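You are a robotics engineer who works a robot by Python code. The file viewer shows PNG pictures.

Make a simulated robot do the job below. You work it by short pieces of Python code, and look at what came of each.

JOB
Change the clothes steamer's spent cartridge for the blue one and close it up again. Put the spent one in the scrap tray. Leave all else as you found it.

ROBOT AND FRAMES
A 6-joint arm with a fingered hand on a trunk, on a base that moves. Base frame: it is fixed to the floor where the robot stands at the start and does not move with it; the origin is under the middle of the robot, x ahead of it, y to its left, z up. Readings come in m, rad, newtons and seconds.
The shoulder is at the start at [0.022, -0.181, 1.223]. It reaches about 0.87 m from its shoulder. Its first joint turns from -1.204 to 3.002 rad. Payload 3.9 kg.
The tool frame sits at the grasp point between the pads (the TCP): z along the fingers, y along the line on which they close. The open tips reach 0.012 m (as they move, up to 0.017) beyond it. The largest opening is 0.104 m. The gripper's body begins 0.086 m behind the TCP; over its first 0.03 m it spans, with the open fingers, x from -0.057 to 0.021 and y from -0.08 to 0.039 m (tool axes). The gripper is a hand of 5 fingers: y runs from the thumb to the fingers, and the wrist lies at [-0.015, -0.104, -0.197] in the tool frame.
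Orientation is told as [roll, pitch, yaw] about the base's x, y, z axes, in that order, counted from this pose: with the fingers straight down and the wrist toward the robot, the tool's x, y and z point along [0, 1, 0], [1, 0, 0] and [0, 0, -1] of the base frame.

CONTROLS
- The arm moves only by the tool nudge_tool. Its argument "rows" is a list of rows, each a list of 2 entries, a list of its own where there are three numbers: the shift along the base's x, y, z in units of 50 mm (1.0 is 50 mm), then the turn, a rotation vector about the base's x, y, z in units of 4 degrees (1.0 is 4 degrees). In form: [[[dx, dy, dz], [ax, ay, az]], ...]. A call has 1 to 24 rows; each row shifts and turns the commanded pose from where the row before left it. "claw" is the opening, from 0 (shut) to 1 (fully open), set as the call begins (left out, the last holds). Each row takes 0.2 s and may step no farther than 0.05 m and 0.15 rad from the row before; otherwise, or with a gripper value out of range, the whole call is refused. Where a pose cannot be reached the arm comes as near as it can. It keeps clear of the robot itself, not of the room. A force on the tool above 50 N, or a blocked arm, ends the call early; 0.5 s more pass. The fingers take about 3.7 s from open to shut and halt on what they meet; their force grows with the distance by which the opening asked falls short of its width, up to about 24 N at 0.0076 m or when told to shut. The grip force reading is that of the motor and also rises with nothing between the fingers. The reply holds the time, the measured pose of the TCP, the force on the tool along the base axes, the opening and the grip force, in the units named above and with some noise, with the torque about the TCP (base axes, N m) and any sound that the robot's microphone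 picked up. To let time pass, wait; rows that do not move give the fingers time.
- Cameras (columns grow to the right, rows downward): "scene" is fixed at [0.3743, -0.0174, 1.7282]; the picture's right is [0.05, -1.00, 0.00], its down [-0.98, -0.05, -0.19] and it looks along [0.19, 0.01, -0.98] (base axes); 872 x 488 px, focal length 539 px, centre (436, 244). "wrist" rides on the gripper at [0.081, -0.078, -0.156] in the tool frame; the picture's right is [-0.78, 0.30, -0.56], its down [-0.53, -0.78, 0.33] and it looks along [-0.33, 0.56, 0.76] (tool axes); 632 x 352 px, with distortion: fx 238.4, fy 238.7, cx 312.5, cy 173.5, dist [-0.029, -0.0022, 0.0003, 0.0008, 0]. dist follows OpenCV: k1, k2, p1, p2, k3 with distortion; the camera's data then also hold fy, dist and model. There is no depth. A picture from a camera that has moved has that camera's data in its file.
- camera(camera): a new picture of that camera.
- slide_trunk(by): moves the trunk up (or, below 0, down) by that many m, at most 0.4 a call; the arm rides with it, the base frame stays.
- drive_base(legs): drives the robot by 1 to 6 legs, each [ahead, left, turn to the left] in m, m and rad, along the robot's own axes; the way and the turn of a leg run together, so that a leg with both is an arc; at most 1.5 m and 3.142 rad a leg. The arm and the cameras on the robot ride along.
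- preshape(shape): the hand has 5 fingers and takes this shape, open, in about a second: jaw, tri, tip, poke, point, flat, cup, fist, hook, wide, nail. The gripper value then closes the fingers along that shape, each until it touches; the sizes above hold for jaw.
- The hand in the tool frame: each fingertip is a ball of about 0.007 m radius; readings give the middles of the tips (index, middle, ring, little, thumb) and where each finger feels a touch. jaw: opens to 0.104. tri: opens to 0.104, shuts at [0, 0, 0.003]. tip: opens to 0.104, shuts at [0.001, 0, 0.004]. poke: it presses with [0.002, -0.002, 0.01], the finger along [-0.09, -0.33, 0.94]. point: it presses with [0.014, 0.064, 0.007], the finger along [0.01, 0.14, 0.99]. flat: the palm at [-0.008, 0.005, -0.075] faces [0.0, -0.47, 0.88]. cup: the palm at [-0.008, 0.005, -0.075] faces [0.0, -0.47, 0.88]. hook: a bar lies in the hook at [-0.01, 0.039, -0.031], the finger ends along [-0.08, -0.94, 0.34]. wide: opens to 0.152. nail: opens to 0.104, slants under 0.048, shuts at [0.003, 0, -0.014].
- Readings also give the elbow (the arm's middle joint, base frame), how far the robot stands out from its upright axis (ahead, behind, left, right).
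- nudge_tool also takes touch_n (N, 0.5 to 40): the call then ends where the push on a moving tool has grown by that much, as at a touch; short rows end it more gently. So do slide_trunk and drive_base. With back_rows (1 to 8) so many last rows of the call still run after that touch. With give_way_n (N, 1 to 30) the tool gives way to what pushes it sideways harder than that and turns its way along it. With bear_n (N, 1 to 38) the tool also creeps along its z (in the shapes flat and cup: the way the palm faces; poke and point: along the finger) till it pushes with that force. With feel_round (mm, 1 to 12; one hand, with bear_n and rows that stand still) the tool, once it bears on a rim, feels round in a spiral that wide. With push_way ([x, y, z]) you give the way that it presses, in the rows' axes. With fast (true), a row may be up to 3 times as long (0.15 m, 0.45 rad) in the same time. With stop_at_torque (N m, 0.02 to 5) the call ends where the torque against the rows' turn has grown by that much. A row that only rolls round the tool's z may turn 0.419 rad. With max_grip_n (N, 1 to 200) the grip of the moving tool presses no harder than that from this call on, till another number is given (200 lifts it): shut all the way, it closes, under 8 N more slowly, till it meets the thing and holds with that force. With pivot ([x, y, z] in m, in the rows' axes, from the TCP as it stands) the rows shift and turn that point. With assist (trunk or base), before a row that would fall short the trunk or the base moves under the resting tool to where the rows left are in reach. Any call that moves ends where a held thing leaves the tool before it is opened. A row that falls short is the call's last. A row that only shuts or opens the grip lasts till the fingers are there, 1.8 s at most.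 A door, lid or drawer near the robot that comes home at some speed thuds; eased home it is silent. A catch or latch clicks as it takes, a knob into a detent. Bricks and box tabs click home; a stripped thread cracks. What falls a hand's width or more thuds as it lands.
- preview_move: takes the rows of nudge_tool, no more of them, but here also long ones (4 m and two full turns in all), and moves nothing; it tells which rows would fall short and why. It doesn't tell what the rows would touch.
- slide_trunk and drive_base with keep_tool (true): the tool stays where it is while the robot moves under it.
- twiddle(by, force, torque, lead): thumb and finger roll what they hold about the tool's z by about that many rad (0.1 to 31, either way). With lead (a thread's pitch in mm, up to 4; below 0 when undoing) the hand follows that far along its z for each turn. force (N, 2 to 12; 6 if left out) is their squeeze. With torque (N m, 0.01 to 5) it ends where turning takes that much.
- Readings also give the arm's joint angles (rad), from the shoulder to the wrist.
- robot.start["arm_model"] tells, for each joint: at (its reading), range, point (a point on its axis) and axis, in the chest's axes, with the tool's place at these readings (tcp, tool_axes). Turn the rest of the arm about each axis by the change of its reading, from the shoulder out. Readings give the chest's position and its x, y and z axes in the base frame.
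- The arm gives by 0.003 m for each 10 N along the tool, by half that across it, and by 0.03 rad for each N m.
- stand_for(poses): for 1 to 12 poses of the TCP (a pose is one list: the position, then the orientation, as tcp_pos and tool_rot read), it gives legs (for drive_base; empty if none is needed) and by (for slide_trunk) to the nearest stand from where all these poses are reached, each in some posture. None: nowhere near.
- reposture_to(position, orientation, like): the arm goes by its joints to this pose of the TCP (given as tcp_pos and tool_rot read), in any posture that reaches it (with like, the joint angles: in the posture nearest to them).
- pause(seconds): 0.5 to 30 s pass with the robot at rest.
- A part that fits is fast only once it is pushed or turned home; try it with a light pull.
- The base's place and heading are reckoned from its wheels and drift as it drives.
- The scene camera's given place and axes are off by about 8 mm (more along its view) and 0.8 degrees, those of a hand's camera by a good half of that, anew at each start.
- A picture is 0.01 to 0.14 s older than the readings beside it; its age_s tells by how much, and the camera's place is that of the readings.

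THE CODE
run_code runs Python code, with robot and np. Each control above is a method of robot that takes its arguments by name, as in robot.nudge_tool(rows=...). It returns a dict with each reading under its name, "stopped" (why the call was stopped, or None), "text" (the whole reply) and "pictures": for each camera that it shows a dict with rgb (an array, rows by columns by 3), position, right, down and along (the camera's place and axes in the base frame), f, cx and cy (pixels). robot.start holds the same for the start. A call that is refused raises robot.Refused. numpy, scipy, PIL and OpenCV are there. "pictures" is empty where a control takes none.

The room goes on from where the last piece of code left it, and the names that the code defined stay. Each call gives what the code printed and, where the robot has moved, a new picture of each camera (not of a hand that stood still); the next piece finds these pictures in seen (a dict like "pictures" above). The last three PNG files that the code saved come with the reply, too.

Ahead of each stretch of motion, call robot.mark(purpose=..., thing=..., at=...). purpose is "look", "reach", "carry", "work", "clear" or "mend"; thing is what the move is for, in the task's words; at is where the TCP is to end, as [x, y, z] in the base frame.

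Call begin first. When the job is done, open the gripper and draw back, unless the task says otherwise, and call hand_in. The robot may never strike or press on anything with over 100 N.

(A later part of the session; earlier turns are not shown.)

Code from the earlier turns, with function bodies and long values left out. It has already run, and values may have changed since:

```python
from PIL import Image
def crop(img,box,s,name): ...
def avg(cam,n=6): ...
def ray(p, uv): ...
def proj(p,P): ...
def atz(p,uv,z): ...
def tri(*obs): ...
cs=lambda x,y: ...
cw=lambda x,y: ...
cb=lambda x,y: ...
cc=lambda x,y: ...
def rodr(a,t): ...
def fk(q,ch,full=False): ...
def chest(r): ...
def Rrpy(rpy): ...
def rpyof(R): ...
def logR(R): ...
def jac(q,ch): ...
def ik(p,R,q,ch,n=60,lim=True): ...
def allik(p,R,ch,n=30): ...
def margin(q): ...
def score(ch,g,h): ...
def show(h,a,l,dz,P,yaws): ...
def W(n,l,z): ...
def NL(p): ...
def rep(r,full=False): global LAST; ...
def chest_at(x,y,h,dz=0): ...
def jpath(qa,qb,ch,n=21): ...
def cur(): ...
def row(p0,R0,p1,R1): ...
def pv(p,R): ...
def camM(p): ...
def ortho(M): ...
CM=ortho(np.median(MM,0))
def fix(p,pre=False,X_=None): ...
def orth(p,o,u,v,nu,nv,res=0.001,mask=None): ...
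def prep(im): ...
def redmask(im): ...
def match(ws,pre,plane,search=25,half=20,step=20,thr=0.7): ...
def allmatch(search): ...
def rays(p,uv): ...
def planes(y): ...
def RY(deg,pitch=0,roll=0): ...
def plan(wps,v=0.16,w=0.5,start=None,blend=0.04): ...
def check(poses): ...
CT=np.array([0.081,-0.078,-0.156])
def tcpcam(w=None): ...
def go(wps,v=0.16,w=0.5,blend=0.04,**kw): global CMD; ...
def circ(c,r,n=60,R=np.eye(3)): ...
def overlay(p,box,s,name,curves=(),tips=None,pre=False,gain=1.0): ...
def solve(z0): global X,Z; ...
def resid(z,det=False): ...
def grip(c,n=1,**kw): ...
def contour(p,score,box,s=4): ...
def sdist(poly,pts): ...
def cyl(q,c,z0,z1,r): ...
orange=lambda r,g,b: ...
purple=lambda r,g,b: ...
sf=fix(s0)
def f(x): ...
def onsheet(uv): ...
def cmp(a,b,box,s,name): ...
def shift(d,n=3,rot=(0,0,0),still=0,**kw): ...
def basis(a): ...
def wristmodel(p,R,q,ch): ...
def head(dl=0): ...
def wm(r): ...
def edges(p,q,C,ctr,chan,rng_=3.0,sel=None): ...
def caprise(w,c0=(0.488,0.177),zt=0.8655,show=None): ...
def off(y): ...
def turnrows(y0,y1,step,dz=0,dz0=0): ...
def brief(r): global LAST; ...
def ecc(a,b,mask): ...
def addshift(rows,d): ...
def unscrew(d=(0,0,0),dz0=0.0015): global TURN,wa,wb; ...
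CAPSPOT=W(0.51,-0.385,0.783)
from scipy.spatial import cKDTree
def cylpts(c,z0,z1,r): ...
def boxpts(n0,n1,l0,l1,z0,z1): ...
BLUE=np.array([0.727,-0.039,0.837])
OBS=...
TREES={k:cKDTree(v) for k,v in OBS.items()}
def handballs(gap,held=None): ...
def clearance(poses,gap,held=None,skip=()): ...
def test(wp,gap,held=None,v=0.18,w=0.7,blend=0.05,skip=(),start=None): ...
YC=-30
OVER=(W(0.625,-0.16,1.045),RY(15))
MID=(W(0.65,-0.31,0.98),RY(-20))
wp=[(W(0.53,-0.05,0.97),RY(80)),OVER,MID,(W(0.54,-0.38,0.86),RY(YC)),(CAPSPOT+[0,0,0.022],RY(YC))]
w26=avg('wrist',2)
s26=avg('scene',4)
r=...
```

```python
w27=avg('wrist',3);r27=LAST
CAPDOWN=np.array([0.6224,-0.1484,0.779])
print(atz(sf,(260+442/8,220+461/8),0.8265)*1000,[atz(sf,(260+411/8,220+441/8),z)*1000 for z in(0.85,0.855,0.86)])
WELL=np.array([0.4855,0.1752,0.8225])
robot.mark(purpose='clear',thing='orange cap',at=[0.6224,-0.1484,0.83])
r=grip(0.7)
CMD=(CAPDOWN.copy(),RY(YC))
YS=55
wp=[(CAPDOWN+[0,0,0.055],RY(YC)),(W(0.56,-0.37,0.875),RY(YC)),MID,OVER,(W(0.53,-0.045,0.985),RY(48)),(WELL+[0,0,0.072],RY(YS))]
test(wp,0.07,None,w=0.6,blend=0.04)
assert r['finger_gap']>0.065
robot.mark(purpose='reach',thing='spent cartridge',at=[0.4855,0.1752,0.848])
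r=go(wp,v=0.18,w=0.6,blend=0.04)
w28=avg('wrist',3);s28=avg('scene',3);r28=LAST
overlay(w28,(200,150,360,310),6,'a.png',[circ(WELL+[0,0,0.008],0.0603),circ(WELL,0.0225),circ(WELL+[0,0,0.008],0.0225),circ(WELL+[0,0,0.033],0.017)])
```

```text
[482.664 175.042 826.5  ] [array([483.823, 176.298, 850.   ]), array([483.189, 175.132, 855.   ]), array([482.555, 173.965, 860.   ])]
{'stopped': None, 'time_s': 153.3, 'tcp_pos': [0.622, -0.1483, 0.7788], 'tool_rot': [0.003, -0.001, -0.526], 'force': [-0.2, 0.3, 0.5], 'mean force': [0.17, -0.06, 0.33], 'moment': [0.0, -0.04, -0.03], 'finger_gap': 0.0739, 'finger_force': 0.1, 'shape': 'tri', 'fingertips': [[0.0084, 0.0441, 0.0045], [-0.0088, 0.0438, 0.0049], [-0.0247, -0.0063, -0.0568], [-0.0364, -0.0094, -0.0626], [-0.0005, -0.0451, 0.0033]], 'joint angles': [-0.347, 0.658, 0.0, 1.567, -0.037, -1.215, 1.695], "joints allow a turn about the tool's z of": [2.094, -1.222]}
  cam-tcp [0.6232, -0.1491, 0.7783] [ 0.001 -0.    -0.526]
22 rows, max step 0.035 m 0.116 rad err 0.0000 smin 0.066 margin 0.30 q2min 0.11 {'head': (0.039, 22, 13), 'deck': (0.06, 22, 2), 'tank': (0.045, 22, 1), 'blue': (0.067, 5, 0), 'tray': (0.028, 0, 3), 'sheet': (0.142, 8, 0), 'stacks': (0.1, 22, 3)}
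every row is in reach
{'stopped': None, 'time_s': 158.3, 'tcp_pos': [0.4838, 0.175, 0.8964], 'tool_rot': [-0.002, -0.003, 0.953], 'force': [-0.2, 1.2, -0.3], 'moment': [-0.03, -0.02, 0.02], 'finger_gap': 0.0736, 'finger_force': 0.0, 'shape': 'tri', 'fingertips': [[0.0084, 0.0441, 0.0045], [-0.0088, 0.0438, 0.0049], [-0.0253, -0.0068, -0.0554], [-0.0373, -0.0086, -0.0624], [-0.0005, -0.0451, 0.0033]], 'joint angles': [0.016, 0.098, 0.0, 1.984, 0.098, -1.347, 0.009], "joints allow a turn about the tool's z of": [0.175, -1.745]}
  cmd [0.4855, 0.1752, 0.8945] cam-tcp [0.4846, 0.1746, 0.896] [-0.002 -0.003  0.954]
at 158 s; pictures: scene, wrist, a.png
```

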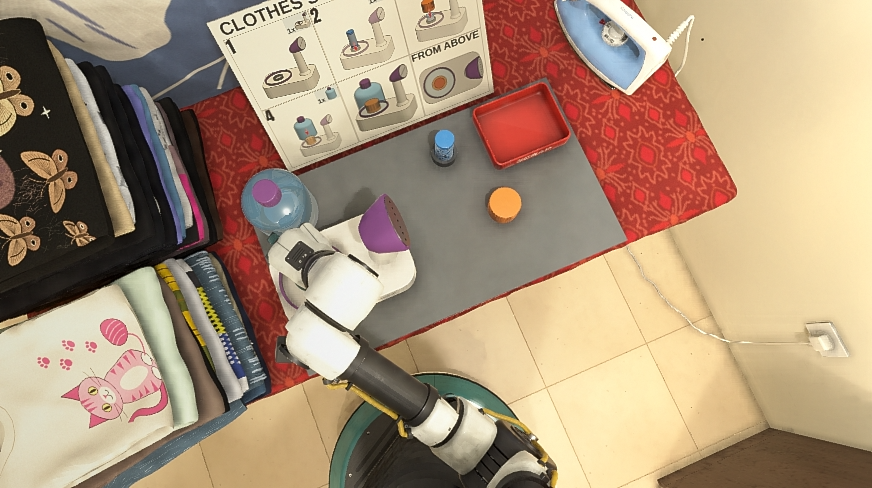

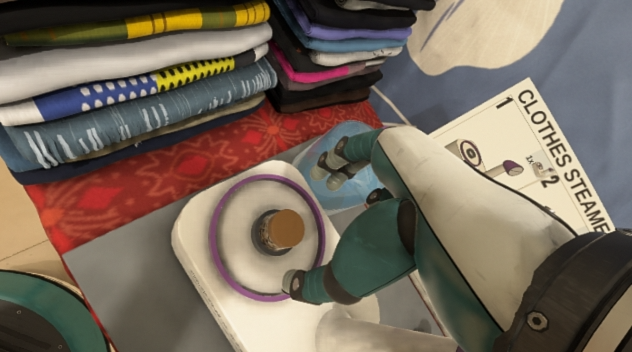

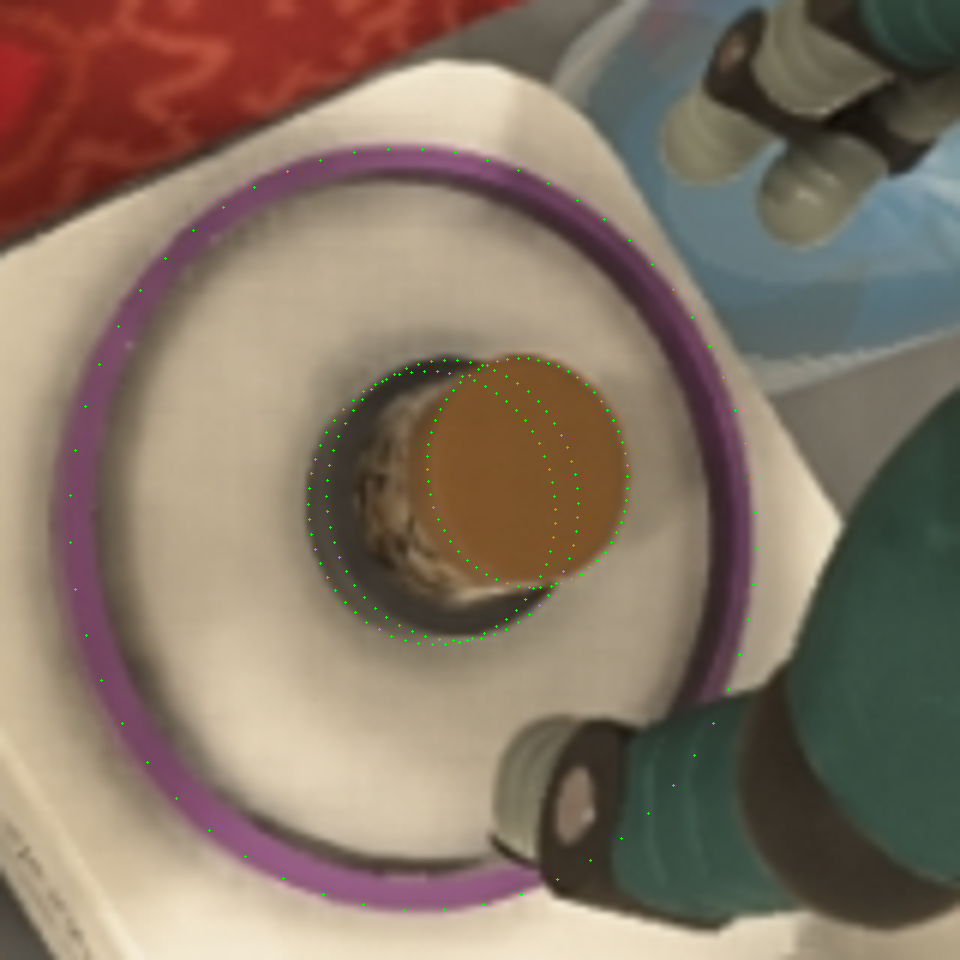

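```python
CMD=(np.array([0.4845,0.175,0.8955]),RY(YS))
G3=np.array([0.4855,0.1762,0.848])
r=go([(G3+[0,0,0.02],RY(YS)),(G3,RY(YS))],v=0.07,claw=0.5)
w29=avg('wrist',2);r29=LAST
if not r['stopped'] and np.linalg.norm(r['force'])<3: r=grip(0)
w30=avg('wrist',3);r30=LAST
overlay(w30,(200,140,380,320),5,'a.png',[circ(WELL+[0,0,0.008],0.0603),circ(WELL,0.022),circ(WELL+[0,0,0.009],0.022),circ(WELL+[0,0,0.033],0.017)],LAST['fingertips'])
```

```text
{'stopped': None, 'time_s': 160.4, 'tcp_pos': [0.484, 0.1771, 0.8478], 'tool_rot': [-0.001, -0.003, 0.953], 'force': [0.1, -1.0, -0.5], 'moment': [0.01, -0.02, -0.02], 'finger_gap': 0.0512, 'finger_force': 0.1, 'shape': 'tri', 'fingertips': [[0.0083, 0.0322, 0.0042], [-0.009, 0.0329, 0.0043], [-0.0253, -0.0068, -0.0554], [-0.0355, -0.0083, -0.0612], [0.0001, -0.0343, 0.0027]], 'joint angles': [-0.012, 0.084, 0.0, 1.852, 0.089, -1.187, -0.009], "joints allow a turn about the tool's z of": [0.175, -1.92]}
  cmd [0.4855, 0.1762, 0.848] cam-tcp [0.4853, 0.1757, 0.8462] [-0.004 -0.002  0.954]
{'stopped': None, 'time_s': 162.3, 'tcp_pos': [0.4839, 0.1768, 0.8476], 'tool_rot': [-0.001, -0.003, 0.953], 'force': [-0.3, 0.0, -0.2], 'mean force': [-0.1, -0.17, 0.12], 'moment': [0.0, 0.02, -0.03], 'finger_gap': 0.0238, 'finger_force': 23.9, 'shape': 'tri', 'fingertips': [[0.0096, 0.0202, 0.0042], [-0.0088, 0.0188, 0.0035], [-0.0254, -0.0067, -0.0593], [-0.0359, -0.0077, -0.0667], [0.0002, -0.0196, 0.003]], 'touch': [[0.0081, 0.0177, 0.0037], [-0.0065, 0.0147, 0.0036], None, None, [0.0005, -0.0162, 0.0024]], 'joint angles': [-0.012, 0.084, 0.0, 1.852, 0.089, -1.187, -0.009], "joints allow a turn about the tool's z of": [0.175, -1.92]}
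  cam-tcp [0.4852, 0.1754, 0.846] [-0.004 -0.002  0.954]
at 162 s; pictures: scene, wrist, a.png
```

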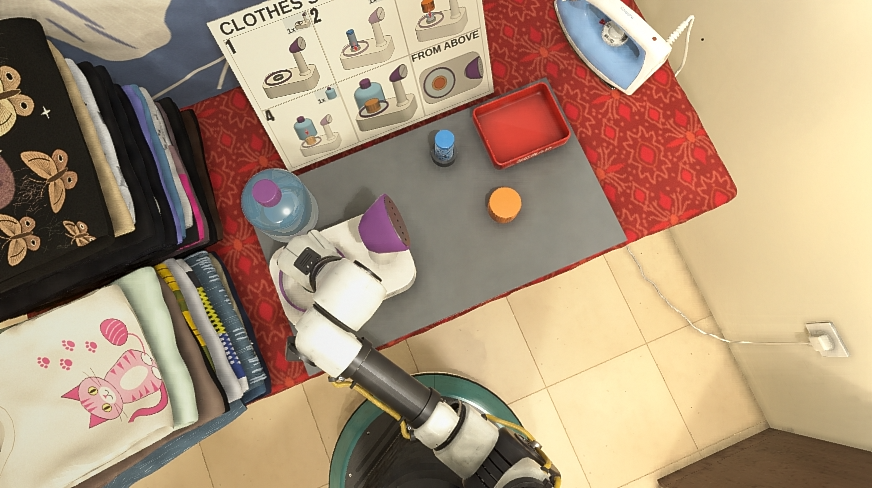

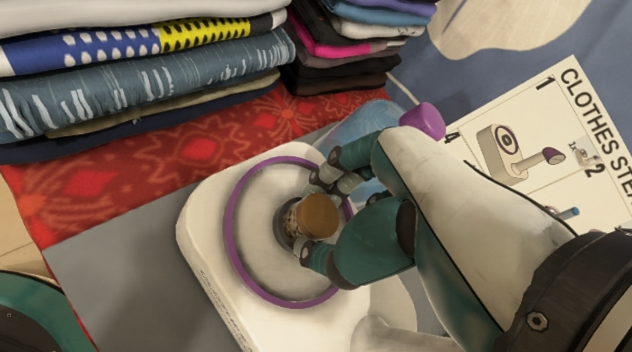

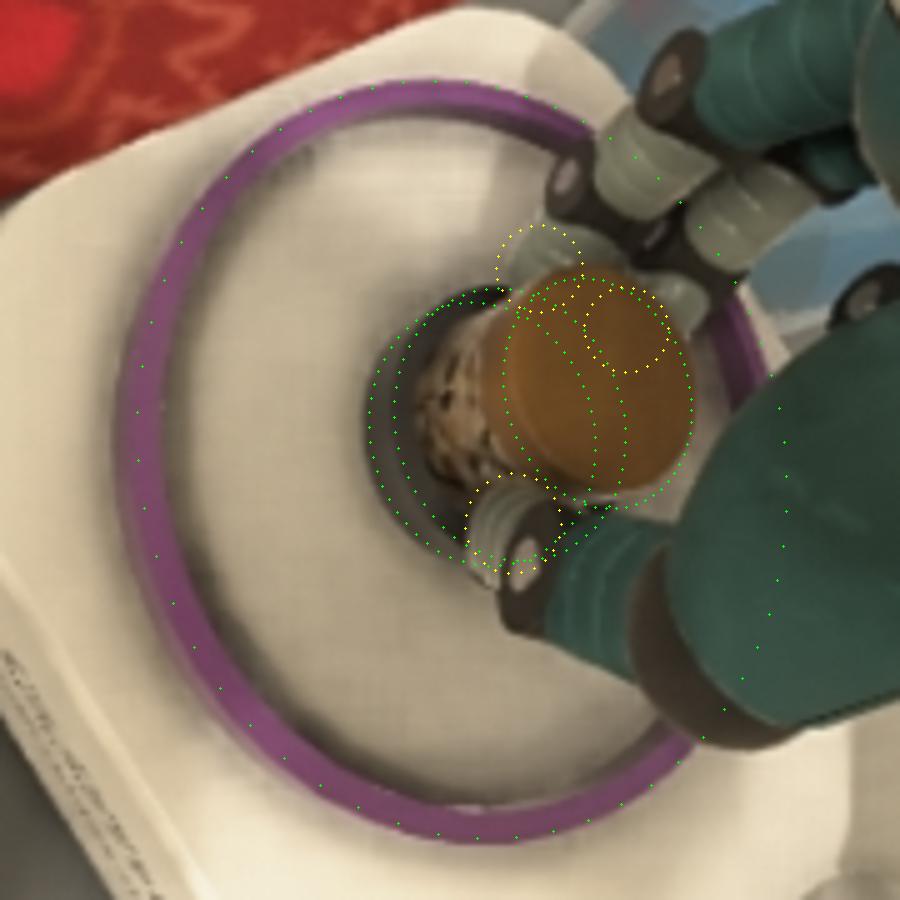

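```python
robot.mark(purpose='work',thing='spent cartridge: pull it out of the well',at=[0.4855,0.1762,0.935])
r=go([(G3+[0,0,0.006],RY(YS))],v=0.012,touch_n=11)
if not r['stopped'] and r['force'][2]>-6:
    r=go([(G3+[0,0,0.087],RY(YS))],v=0.05)
w31=avg('wrist',3);r31=LAST;s31=avg('scene',2)
overlay(w31,(200,140,380,320),5,'a.png',[circ(WELL+[0,0,0.008],0.0603)])
```

```text
{'stopped': None, 'time_s': 163.7, 'tcp_pos': [0.4863, 0.1746, 0.8543], 'tool_rot': [-0.001, -0.003, 0.953], 'force': [0.4, -0.6, 0.2], 'moment': [-0.01, 0.0, -0.04], 'finger_gap': 0.023, 'finger_force': 24.2, 'shape': 'tri', 'fingertips': [[0.0099, 0.0205, 0.0042], [-0.009, 0.0173, 0.0043], [-0.0241, -0.0047, -0.0647], [-0.0374, -0.0056, -0.0699], [0.0002, -0.0196, 0.003]], 'touch': [[0.0072, 0.0168, 0.0043], [-0.0052, 0.0143, 0.0034], None, None, [-0.0004, -0.0155, 0.0035]], 'joint angles': [-0.009, 0.089, 0.0, 1.871, 0.093, -1.208, -0.005], "joints allow a turn about the tool's z of": [0.175, -1.92]}
  cmd [0.4855, 0.1762, 0.854] cam-tcp [0.4861, 0.1748, 0.8527] [-0.001 -0.002  0.953]
{'stopped': None, 'time_s': 166.1, 'tcp_pos': [0.4858, 0.1772, 0.9334], 'tool_rot': [-0.001, -0.003, 0.953], 'force': [-0.3, -0.9, -0.7], 'moment': [-0.02, 0.01, -0.05], 'finger_gap': 0.0231, 'finger_force': 23.5, 'shape': 'tri', 'fingertips': [[0.0099, 0.0205, 0.0042], [-0.0097, 0.0181, 0.0029], [-0.0245, -0.0054, -0.066], [-0.0374, -0.0056, -0.0699], [0.0013, -0.0205, 0.0028]], 'touch': [[0.0086, 0.0169, 0.0036], [-0.0054, 0.0148, 0.0046], None, None, [0.0011, -0.0154, 0.0035]], 'joint angles': [0.066, 0.108, 0.0, 2.061, 0.106, -1.471, 0.021], "joints allow a turn about the tool's z of": [0.349, -1.571]}
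  cmd [0.4855, 0.1762, 0.935] cam-tcp [0.4861, 0.1755, 0.934] [-0.002 -0.003  0.954]
at 166 s; pictures: scene, wrist, a.png
```

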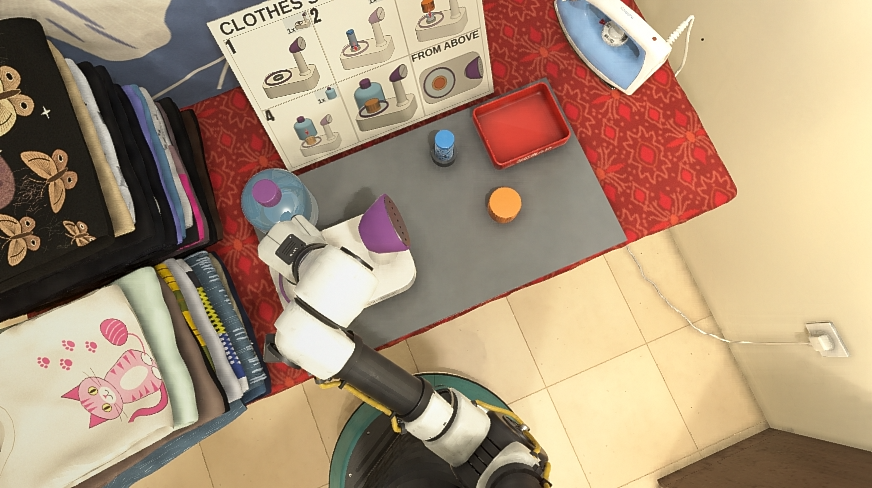

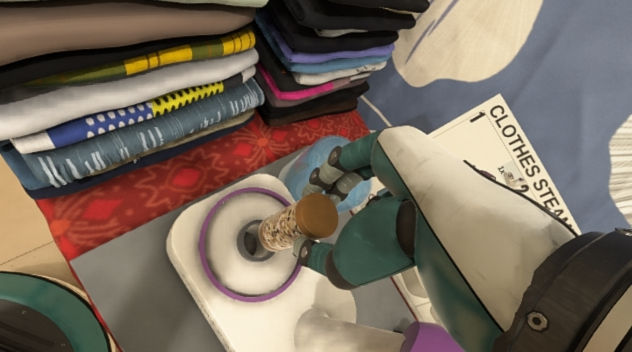

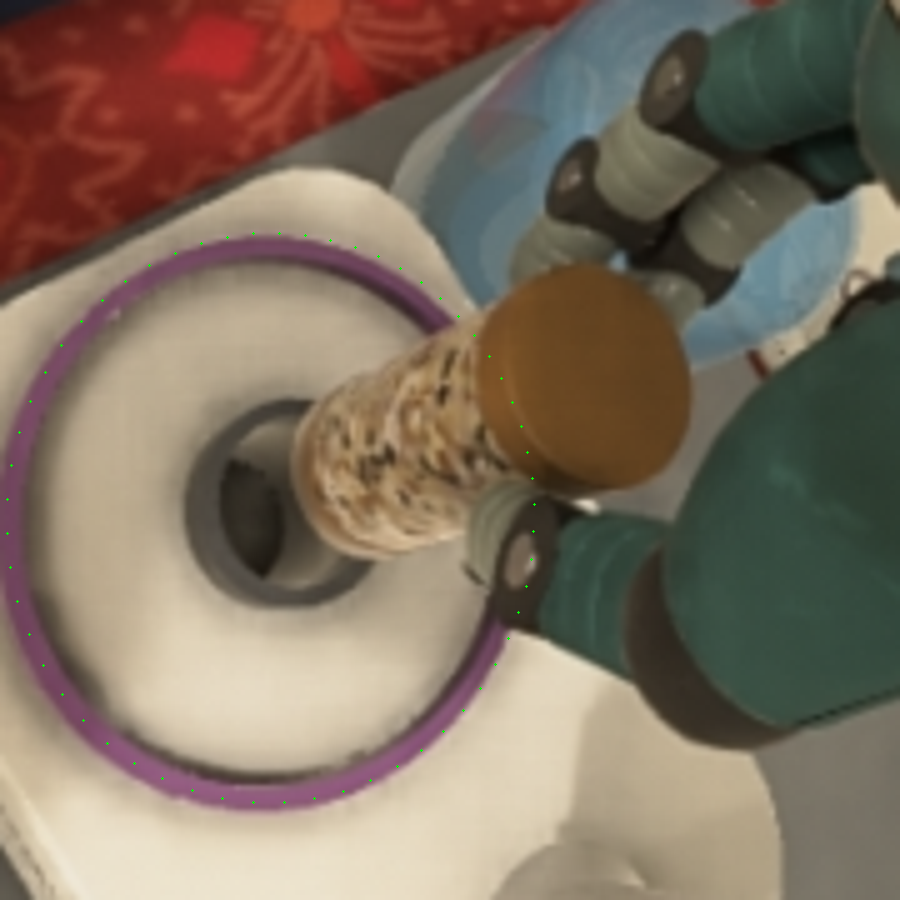

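```python
OBS['cap']=cylpts(CAPDOWN,0.757,0.80,0.029);TREES['cap']=cKDTree(OBS['cap'])
TRAYSPOT=W(0.638,-0.478,0.832);YTR=-22
wp=[(W(0.53,-0.05,1.0),RY(45)),(W(0.63,-0.15,1.05),RY(18)),(W(0.655,-0.33,1.0),RY(-15)),(TRAYSPOT+[0,0,0.10],RY(YTR)),(TRAYSPOT+[0,0,0.016],RY(YTR))]
test(wp,0.03,(0.017,0.074),w=0.6)
c=clearance(plan(wp,0.18,0.6,blend=0.05)[1],0.03,(0.017,0.074))
assert min(v[0] for v in c.values())>0.02
robot.mark(purpose='carry',thing='spent cartridge, to the scrap tray',at=[float(x) for x in TRAYSPOT])
r=go(wp,v=0.18,w=0.6,blend=0.05)
w32=avg('wrist',2);s32=avg('scene',4)
if not r['stopped']:
    r=go([(TRAYSPOT+[0,0,-0.012],RY(YTR))],v=0.013,touch_n=2.5)
crop(s32['rgb'],(260,220,370,330),8,'b.png')
```

```text
20 rows, max step 0.035 m 0.117 rad err 0.0000 smin 0.039 margin 0.30 q2min 0.13 {'head': (0.044, 5, 22), 'deck': (0.031, 0, 22), 'tank': (0.07, 1, 22), 'blue': (0.063, 14, 22), 'tray': (0.035, 19, 22), 'sheet': (0.077, 20, 22), 'stacks': (0.101, 0, 5), 'cap': (0.107, 20, 2)}
every row is in reach
{'stopped': None, 'time_s': 170.9, 'tcp_pos': [0.7762, -0.183, 0.8476], 'tool_rot': [0.002, -0.002, -0.386], 'force': [0.0, -0.4, 0.0], 'moment': [-0.02, -0.04, 0.05], 'finger_gap': 0.0229, 'finger_force': 24.5, 'shape': 'tri', 'fingertips': [[0.0086, 0.0206, 0.0032], [-0.0086, 0.0176, 0.004], [-0.0245, -0.0054, -0.066], [-0.0374, -0.0056, -0.0699], [-0.0003, -0.0208, 0.0029]], 'touch': [[0.007, 0.017, 0.0038], [-0.0065, 0.0152, 0.0041], None, None, [-0.001, -0.0164, 0.0033]], 'joint angles': [-0.051, 0.89, 0.0, 1.19, 0.291, -1.0, 1.285], "joints allow a turn about the tool's z of": [0.873, -0.873]}
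  cmd [0.7761, -0.1821, 0.848] cam-tcp [0.777, -0.1826, 0.8479] [ 0.003  0.001 -0.386]
{'stopped': "stopped in row 9: the force on the tool changed by as much as was asked; the commanded pose now lies on the row's line, as far along as the tool got", 'time_s': 173.3, 'tcp_pos': [0.7763, -0.1828, 0.8323], 'tool_rot': [0.002, 0.0, -0.386], 'force': [-0.1, 1.0, -0.4], 'moment': [-0.01, 0.01, 0.01], 'finger_gap': 0.0233, 'finger_force': 21.1, 'shape': 'tri', 'fingertips': [[0.009, 0.0199, 0.0034], [-0.0086, 0.017, 0.0042], [-0.0248, -0.0036, -0.0656], [-0.0371, -0.006, -0.0707], [0.0009, -0.0215, 0.003]], 'touch': [[0.0068, 0.0156, 0.004], [-0.0063, 0.0139, 0.004], None, None, [0.0002, -0.0161, 0.0028]], 'joint angles': [-0.012, 0.848, 0.0, 1.126, 0.257, -0.965, 1.26], "joints allow a turn about the tool's z of": [0.873, -0.873], 'stopped in row 9': "the force on the tool changed by as much as was asked; the commanded pose now lies on the row's line, as far along as the tool got"}
  cmd [0.7761, -0.1821, 0.82] cam-tcp [0.778, -0.1827, 0.8313] [ 0.003  0.001 -0.386]
at 173 s; pictures: scene, wrist, b.png
```

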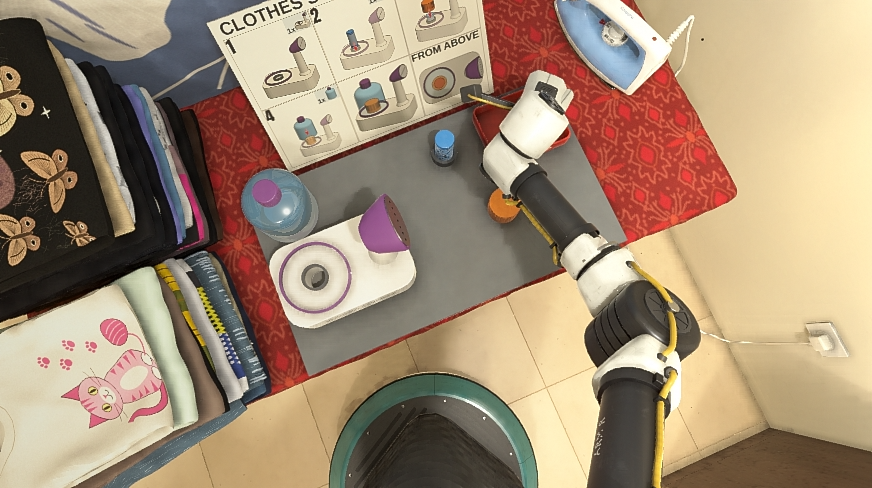

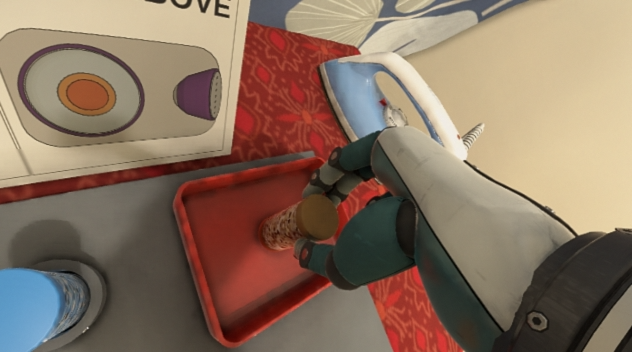

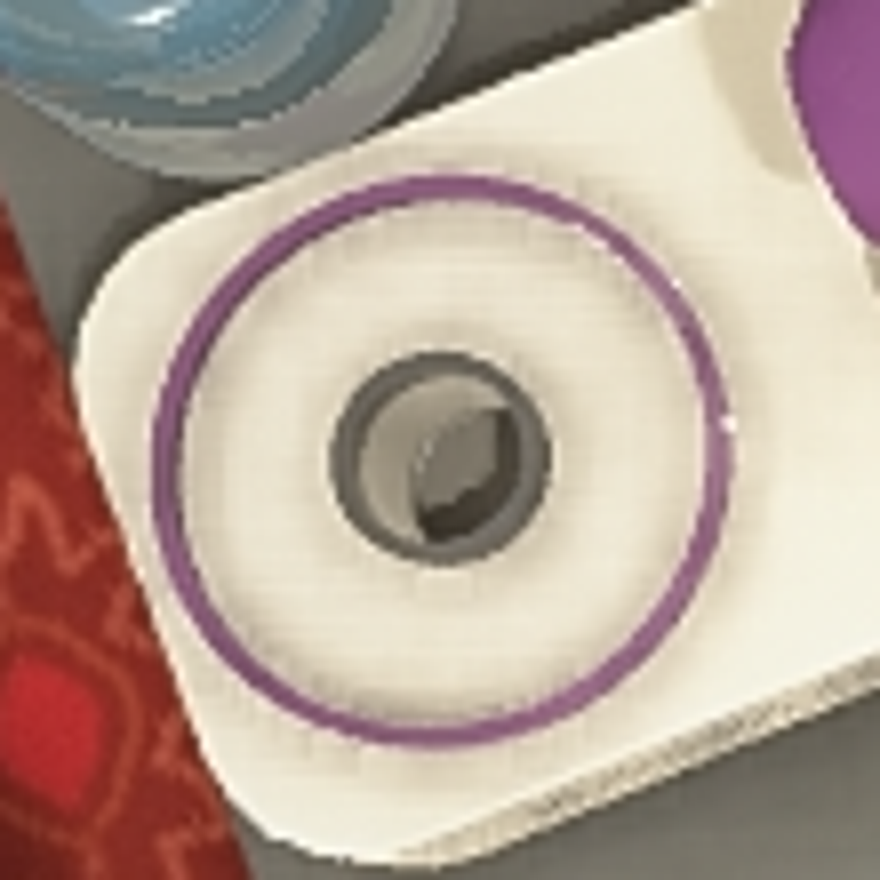

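```python
w33=avg('wrist',2)
robot.mark(purpose='clear',thing='spent cartridge',at=[0.7765,-0.1827,0.872])
r=grip(0.56)
CMD=(np.array([0.7765,-0.1827,0.8318]),RY(YTR))
YB=-18
wp=[(CMD[0]+[0,0,0.05],RY(YTR)),(BLUE+[0.005,-0.02,0.046],RY(YB)),(BLUE+[0,0,0.03],RY(YB))]
test(wp,0.058,None,v=0.13,blend=0.025)
print(clearance([(BLUE+[0,0,-0.008],RY(YB))],0.058))
assert r['finger_gap']>0.05
robot.mark(purpose='reach',thing='blue cartridge',at=[0.727,-0.039,0.83])
r=go(wp,v=0.13,blend=0.025)
w34=avg('wrist',3);s34=avg('scene',2);r34=LAST
cs_=[circ(BLUE,0.0168),circ([BLUE[0],BLUE[1],0.773],0.0235),circ([BLUE[0],BLUE[1],0.757],0.0235)]
overlay(w34,(220,150,360,290),7,'a.png',cs_)
overlay(w26,(70,0,220,150),6,'b.png',cs_)
```

```text
{'stopped': None, 'time_s': 174.8, 'tcp_pos': [0.7762, -0.1828, 0.8326], 'tool_rot': [0.002, -0.002, -0.386], 'force': [0.6, -0.7, 0.2], 'mean force': [-0.06, 0.0, -0.07], 'moment': [-0.02, -0.04, -0.05], 'finger_gap': 0.06, 'finger_force': 0.1, 'shape': 'tri', 'fingertips': [[0.0089, 0.0359, 0.0047], [-0.0085, 0.0366, 0.004], [-0.024, -0.0067, -0.0572], [-0.0355, -0.0085, -0.0628], [-0.0009, -0.0381, 0.003]], 'joint angles': [-0.012, 0.848, 0.0, 1.127, 0.257, -0.965, 1.258], "joints allow a turn about the tool's z of": [0.873, -0.873]}
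  cam-tcp [0.7779, -0.1827, 0.8316] [ 0.003  0.001 -0.385]
10 rows, max step 0.025 m 0.013 rad err 0.0000 smin 0.067 margin 0.72 q2min 0.62 {'head': (0.005, 10, 25), 'deck': (0.111, 10, 2), 'tank': (0.191, 10, 16), 'blue': (0.021, 10, 2), 'tray': (0.034, 0, 2), 'sheet': (0.082, 0, 0), 'stacks': (0.272, 10, 16), 'cap': (0.089, 0, 2)}
every row is in reach
{'head': (-0.008, 0, 25), 'deck': (0.103, 0, 9), 'tank': (0.163, 0, 16), 'blue': (0.009, 0, 2), 'tray': (0.051, 0, 1), 'sheet': (0.063, 0, 0), 'stacks': (0.272, 0, 16), 'cap': (0.103, 0, 8)}
{'stopped': None, 'time_s': 177.3, 'tcp_pos': [0.7267, -0.0388, 0.8667], 'tool_rot': [-0.001, -0.004, -0.32], 'force': [0.3, 0.7, 0.5], 'moment': [0.01, -0.01, 0.03], 'finger_gap': 0.06, 'finger_force': 0.1, 'shape': 'tri', 'fingertips': [[0.0089, 0.0359, 0.0047], [-0.0085, 0.0366, 0.004], [-0.0248, -0.0069, -0.0561], [-0.0355, -0.0085, -0.0628], [-0.0009, -0.0381, 0.003]], 'joint angles': [0.131, 0.62, 0.0, 1.386, 0.005, -1.295, 1.229], "joints allow a turn about the tool's z of": [1.222, -2.094]}
  cmd [0.727, -0.039, 0.867] cam-tcp [0.7273, -0.0394, 0.8663] [-0.005 -0.001 -0.321]
at 177 s; pictures: scene, wrist, a.png, b.png
```

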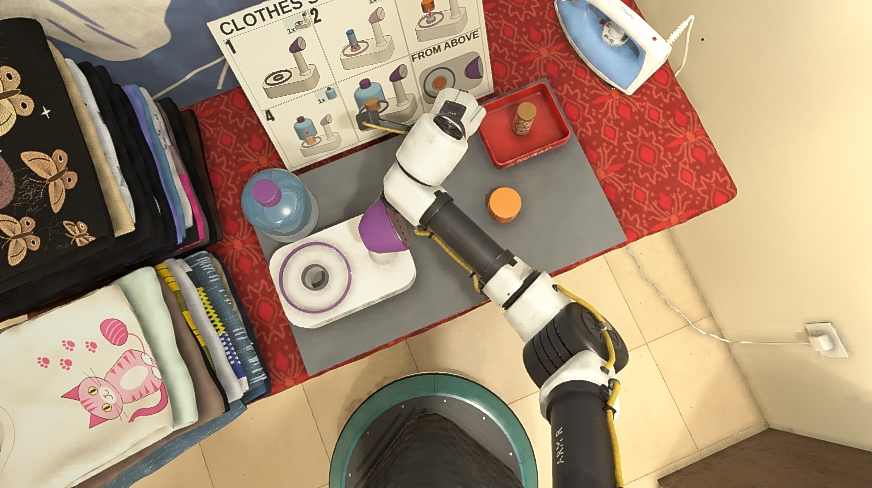

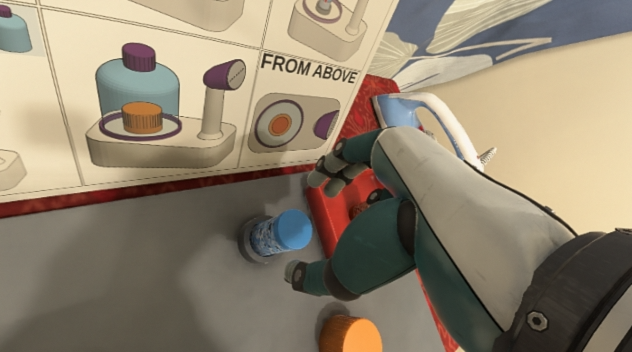

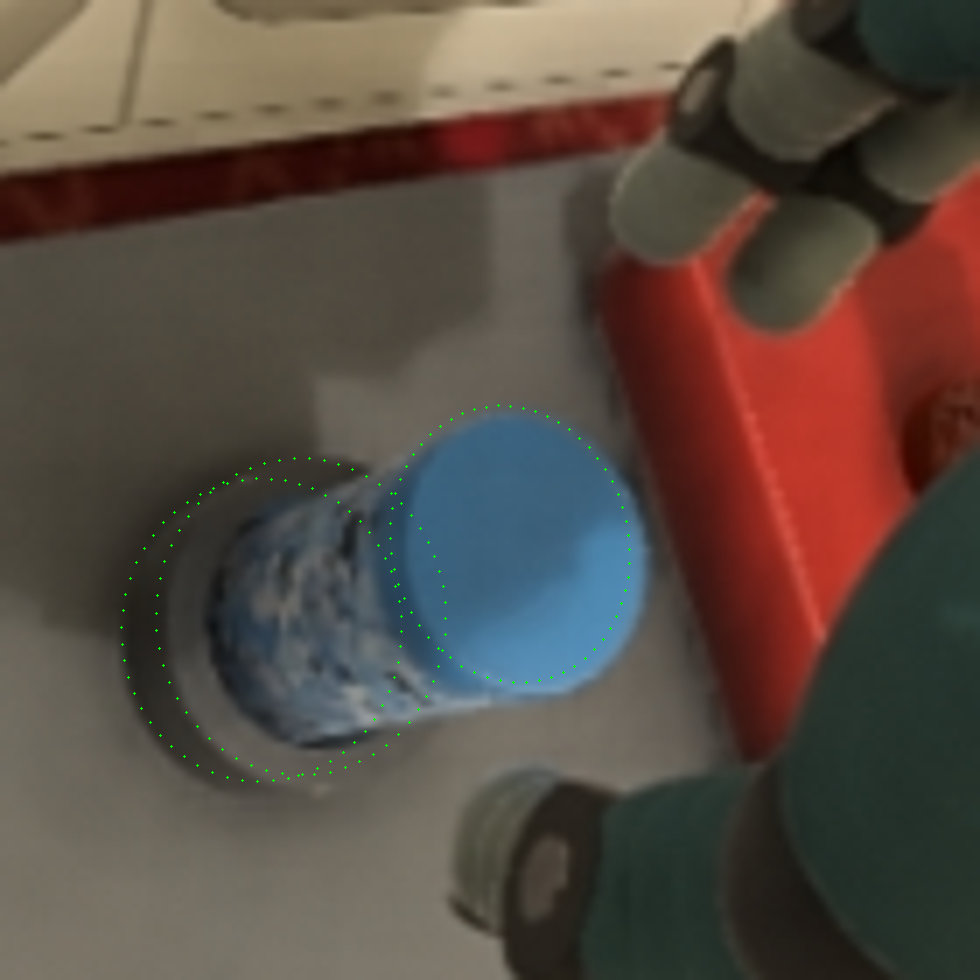

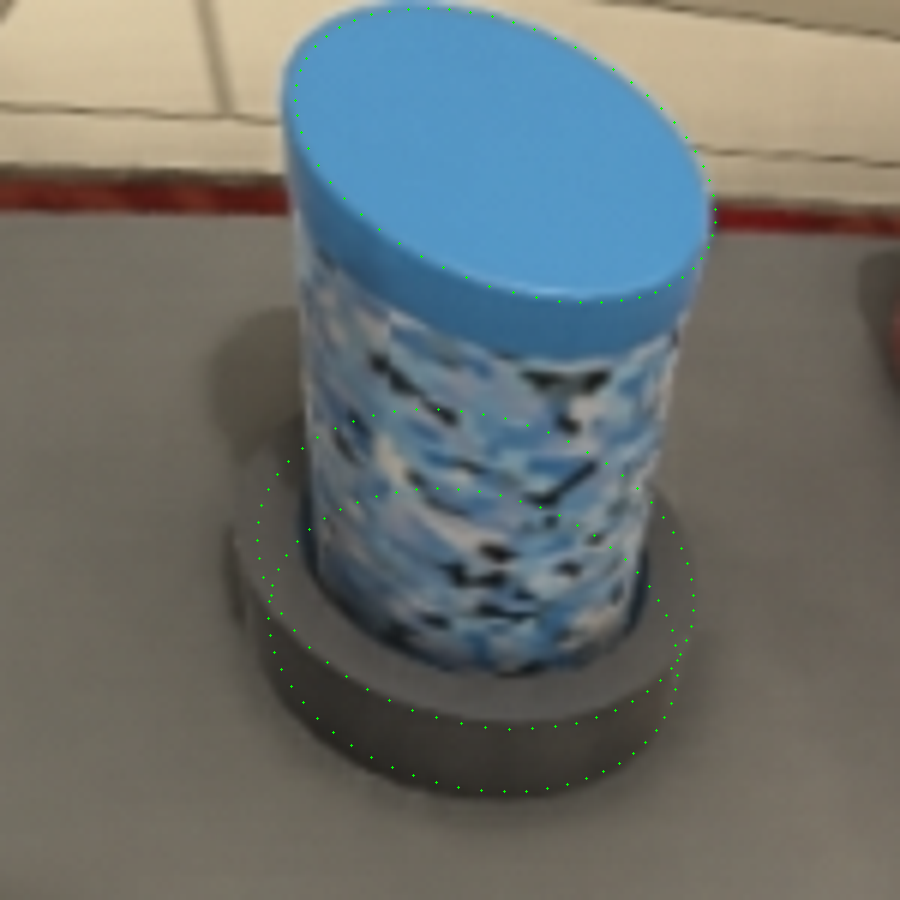

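```python
def wristmodel(p,R,q,ch):
    _,_,pts,axs=fk(q,ch,True);pts=pts+p-fk(q,ch)[0]
    Wc=pts[4];a7=axs[5];a6=axs[4];a5=axs[3]
    C=[circ(Wc+a7*t,r,40,basis(a7)) for t,r in[(-0.036,0.036),(-0.02,0.038),(0.0,0.038),(0.025,0.038),(0.05,0.033),(0.075,0.033),(0.095,0.034)]]
    C+=[circ(Wc+a6*t,r,40,basis(a6)) for t,r in((0.035,.038),(0.06,.038),(0.088,.036),(0.095,.022))]
    F=pts[3]+a5*((Wc-pts[3])@a5)
    C+=[circ(F-a5*t,r,40,basis(a5)) for t,r in((0.02,.037),(0.05,.037),(0.07,.031),(0.1,.028),(0.13,.028),(0.16,.033))]
    cam=p+R@(CT-CM[:,2]*0.013);C+=[circ(cam+R@CM[:,2]*t,0.018,20,R@CM) for t in(-0.013,0.013)]
    return C
overlay(s34,(340,90,520,270),5,'a.png',wm(LAST)+head(0.007))
cmp(s32,s34,(230,160,450,340),4,'b.png')
H=OBS['head'];ch=chest(LAST)
for z in(0.867,0.829):
  q=np.array(LAST['joint angles'])
  for yaw in(-50,-40,-30,-18,-10,0,10,20,30,40,50,60):
    p=np.array([0.727,-0.039,z]);q,e,s=ik(p,RY(yaw),q,ch);C=wristmodel(p,RY(yaw),q,ch)
    d=[TREES['head'].query(c)[0].min() for c in C];d2=min(TREES['sheet'].query(c)[0].min() for c in C)
    print(z,yaw,q,'e %.3f s %.3f'%(e,s),'head %.3f'%min(d),np.argmin(d),'cam %.3f'%min(d[-2:]),'sheet %.3f'%d2)
```

```text
0.867 -50 [ 0.374  0.502  0.     1.109 -0.181 -1.543  1.6  ] e 0.000 s 0.086 head 0.004 12 cam 0.141 sheet 0.134
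0.867 -40 [ 0.295  0.533  0.     1.207 -0.135 -1.471  1.479] e 0.000 s 0.093 head 0.003 11 cam 0.122 sheet 0.150
0.867 -30 [ 0.221  0.57   0.     1.289 -0.074 -1.388  1.36 ] e 0.000 s 0.096 head 0.003 11 cam 0.104 sheet 0.167
0.867 -18 [ 0.138  0.624  0.     1.367  0.018 -1.278  1.217] e 0.000 s 0.098 head 0.017 11 cam 0.082 sheet 0.188
0.867 -10 [ 0.087  0.665  0.     1.406  0.09  -1.198  1.118] e 0.000 s 0.098 head 0.030 11 cam 0.069 sheet 0.203
0.867 0 [ 0.03   0.719  0.     1.44   0.194 -1.093  0.984] e 0.000 s 0.096 head 0.047 11 cam 0.056 sheet 0.208
0.867 10 [-0.017  0.774  0.     1.459  0.316 -0.989  0.83 ] e 0.000 s 0.091 head 0.049 18 cam 0.049 sheet 0.210
0.867 20 [-0.051  0.827  0.     1.463  0.461 -0.893  0.646] e 0.000 s 0.083 head 0.049 18 cam 0.049 sheet 0.210
0.867 30 [-0.068  0.876  0.     1.453  0.635 -0.817  0.42 ] e 0.000 s 0.075 head 0.057 18 cam 0.057 sheet 0.207
0.867 40 [-0.063  0.918  0.     1.425  0.84  -0.776  0.15 ] e 0.000 s 0.069 head 0.070 18 cam 0.070 sheet 0.202
0.867 50 [-0.031  0.948  0.     1.375  1.057 -0.784 -0.157] e 0.000 s 0.064 head 0.087 18 cam 0.087 sheet 0.196
0.867 60 [ 0.033  0.959  0.     1.297  1.25  -0.848 -0.473] e 0.000 s 0.062 head 0.105 18 cam 0.105 sheet 0.188
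0.829 -50 [ 0.396  0.465  0.     0.963 -0.222 -1.422  1.635] e 0.000 s 0.078 head 0.004 14 cam 0.133 sheet 0.115
0.829 -40 [ 0.314  0.49   0.     1.069 -0.182 -1.353  1.507] e 0.000 s 0.088 head 0.004 11 cam 0.114 sheet 0.131
0.829 -30 [ 0.24   0.522  0.     1.155 -0.128 -1.273  1.379] e 0.000 s 0.095 head 0.003 12 cam 0.094 sheet 0.148
0.829 -18 [ 0.161  0.567  0.     1.235 -0.043 -1.166  1.221] e 0.000 s 0.101 head 0.007 11 cam 0.068 sheet 0.169
0.829 -10 [ 0.115  0.601  0.     1.276  0.027 -1.09   1.109] e 0.000 s 0.103 head 0.019 11 cam 0.052 sheet 0.183
0.829 0 [ 0.065  0.645  0.     1.311  0.132 -0.994  0.956] e 0.000 s 0.102 head 0.035 17 cam 0.035 sheet 0.189
0.829 10 [ 0.026  0.691  0.     1.332  0.258 -0.902  0.78 ] e 0.000 s 0.095 head 0.025 17 cam 0.025 sheet 0.191
0.829 20 [ 0.     0.737  0.     1.338  0.414 -0.822  0.572] e 0.000 s 0.085 head 0.029 17 cam 0.029 sheet 0.191
0.829 30 [-0.009  0.781  0.     1.329  0.601 -0.765  0.323] e 0.000 s 0.075 head 0.043 17 cam 0.043 sheet 0.188
0.829 40 [ 0.003  0.82   0.     1.302  0.817 -0.743  0.035] e 0.000 s 0.068 head 0.062 17 cam 0.062 sheet 0.183
0.829 50 [ 0.04   0.85   0.     1.248  1.037 -0.767 -0.281] e 0.000 s 0.063 head 0.080 18 cam 0.080 sheet 0.176
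0.829 60 [ 0.108  0.865  0.     1.16   1.224 -0.841 -0.598] e 0.000 s 0.060 head 0.099 18 cam 0.099 sheet 0.168
at 177 s; pictures: a.png, b.png
```

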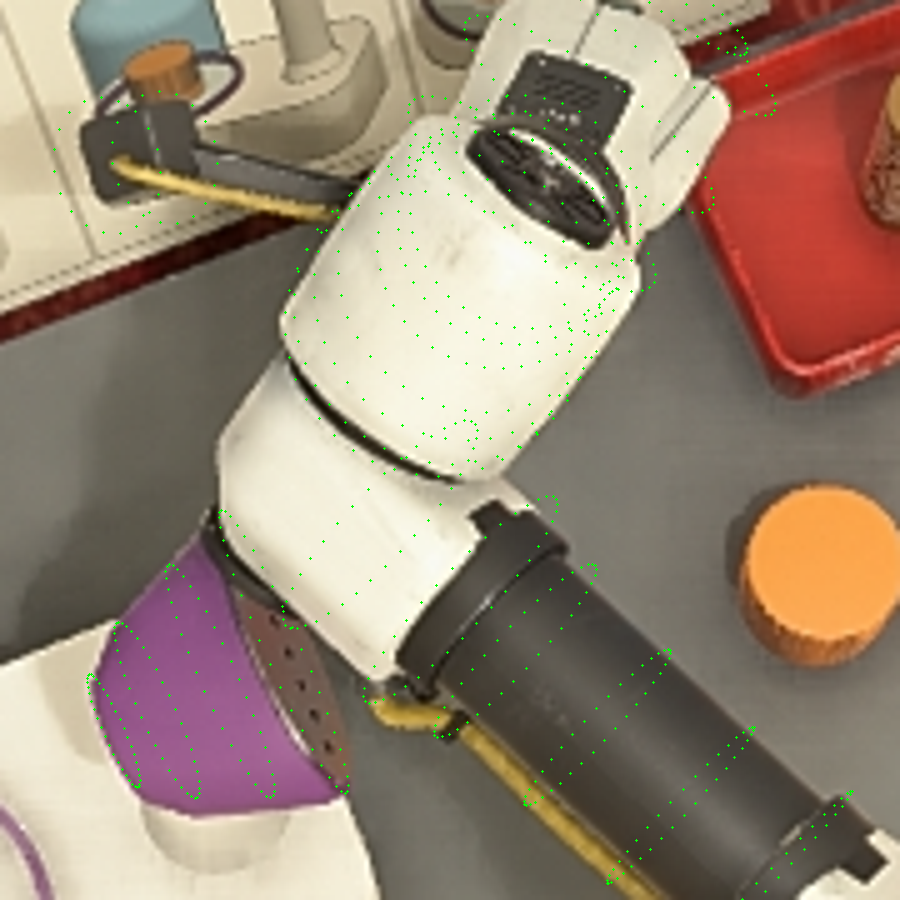

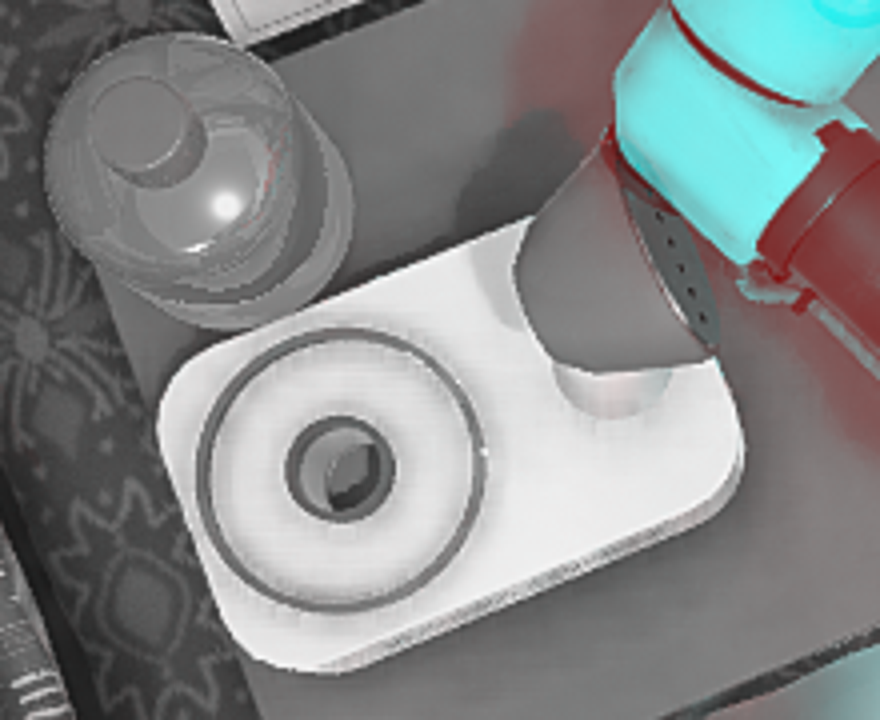

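```python
q34,q26=fix(w34),fix(w26)
B2,e=tri((q34,proj(q34,BLUE)[0]+[17/7,9/7]),(q26,proj(q26,BLUE)[0]+[-6/6,-4/6]));print(B2*1000,e)
B3=atz(q34,proj(q34,BLUE)[0]+[17/7,9/7],B2[2]);print(B3*1000)
YB=0
G4=np.array([B3[0]+0.0007,B3[1],B3[2]-0.0085])
CMD=(np.array([0.727,-0.0391,0.8665]),RY(-18.3))
r=go([(G4+[0,0,0.024],RY(-4)),(G4,RY(YB))],v=0.06,w=0.35,blend=0.015,claw=0.52)
w35=avg('wrist',2)
if not r['stopped'] and np.linalg.norm(r['force'])<3: r=grip(0)
w36=avg('wrist',3);r36=LAST
def side(ws,box,s,name): Image.fromarray(np.hstack([np.array(Image.fromarray(w['rgb']).crop(box).resize((int((box[2]-box[0])*s),int((box[3]-box[1])*s)),Image.BICUBIC)) for w in ws])).save(name)
side([w35,w36,w31],(240,160,350,285),4.6,'a.png')
```

```text
[725.09  -39.146 839.702] [0.0008, 0.0008]
[725.582 -39.938 839.702]
{'stopped': None, 'time_s': 179.4, 'tcp_pos': [0.7265, -0.0409, 0.8329], 'tool_rot': [0.0, 0.0, -0.002], 'force': [1.2, 0.1, 0.0], 'moment': [0.02, 0.01, -0.02], 'finger_gap': 0.0547, 'finger_force': 0.1, 'shape': 'tri', 'fingertips': [[0.0098, 0.035, 0.0039], [-0.0087, 0.0338, 0.0042], [-0.0248, -0.0069, -0.0561], [-0.0355, -0.0085, -0.0628], [0.0, -0.0346, 0.0026]], 'joint angles': [0.045, 0.656, 0.0, 1.353, 0.134, -1.021, 0.974], "joints allow a turn about the tool's z of": [1.396, -1.571]}
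  cmd [0.7263, -0.0399, 0.8312] cam-tcp [0.7267, -0.0408, 0.8327] [-0.001  0.004 -0.003]
{'stopped': None, 'time_s': 181.3, 'tcp_pos': [0.7265, -0.0409, 0.8332], 'tool_rot': [0.002, 0.0, -0.004], 'force': [-0.4, -0.4, 0.8], 'mean force': [-0.3, 0.06, 0.39], 'moment': [0.04, 0.02, 0.01], 'finger_gap': 0.0226, 'finger_force': 18.4, 'shape': 'tri', 'fingertips': [[0.0091, 0.0201, 0.0033], [-0.0081, 0.0166, 0.0041], [-0.0249, -0.0064, -0.0603], [-0.0359, -0.0078, -0.0661], [-0.0002, -0.0207, 0.0035]], 'touch': [[0.008, 0.0158, 0.004], [-0.0072, 0.0136, 0.0041], None, None, [0.0011, -0.017, 0.0027]], 'joint angles': [0.044, 0.656, 0.0, 1.354, 0.134, -1.019, 0.976], "joints allow a turn about the tool's z of": [1.396, -1.571]}
  cam-tcp [0.7266, -0.0408, 0.833] [-0.     0.003 -0.003]
at 181 s; pictures: scene, wrist, a.png
```

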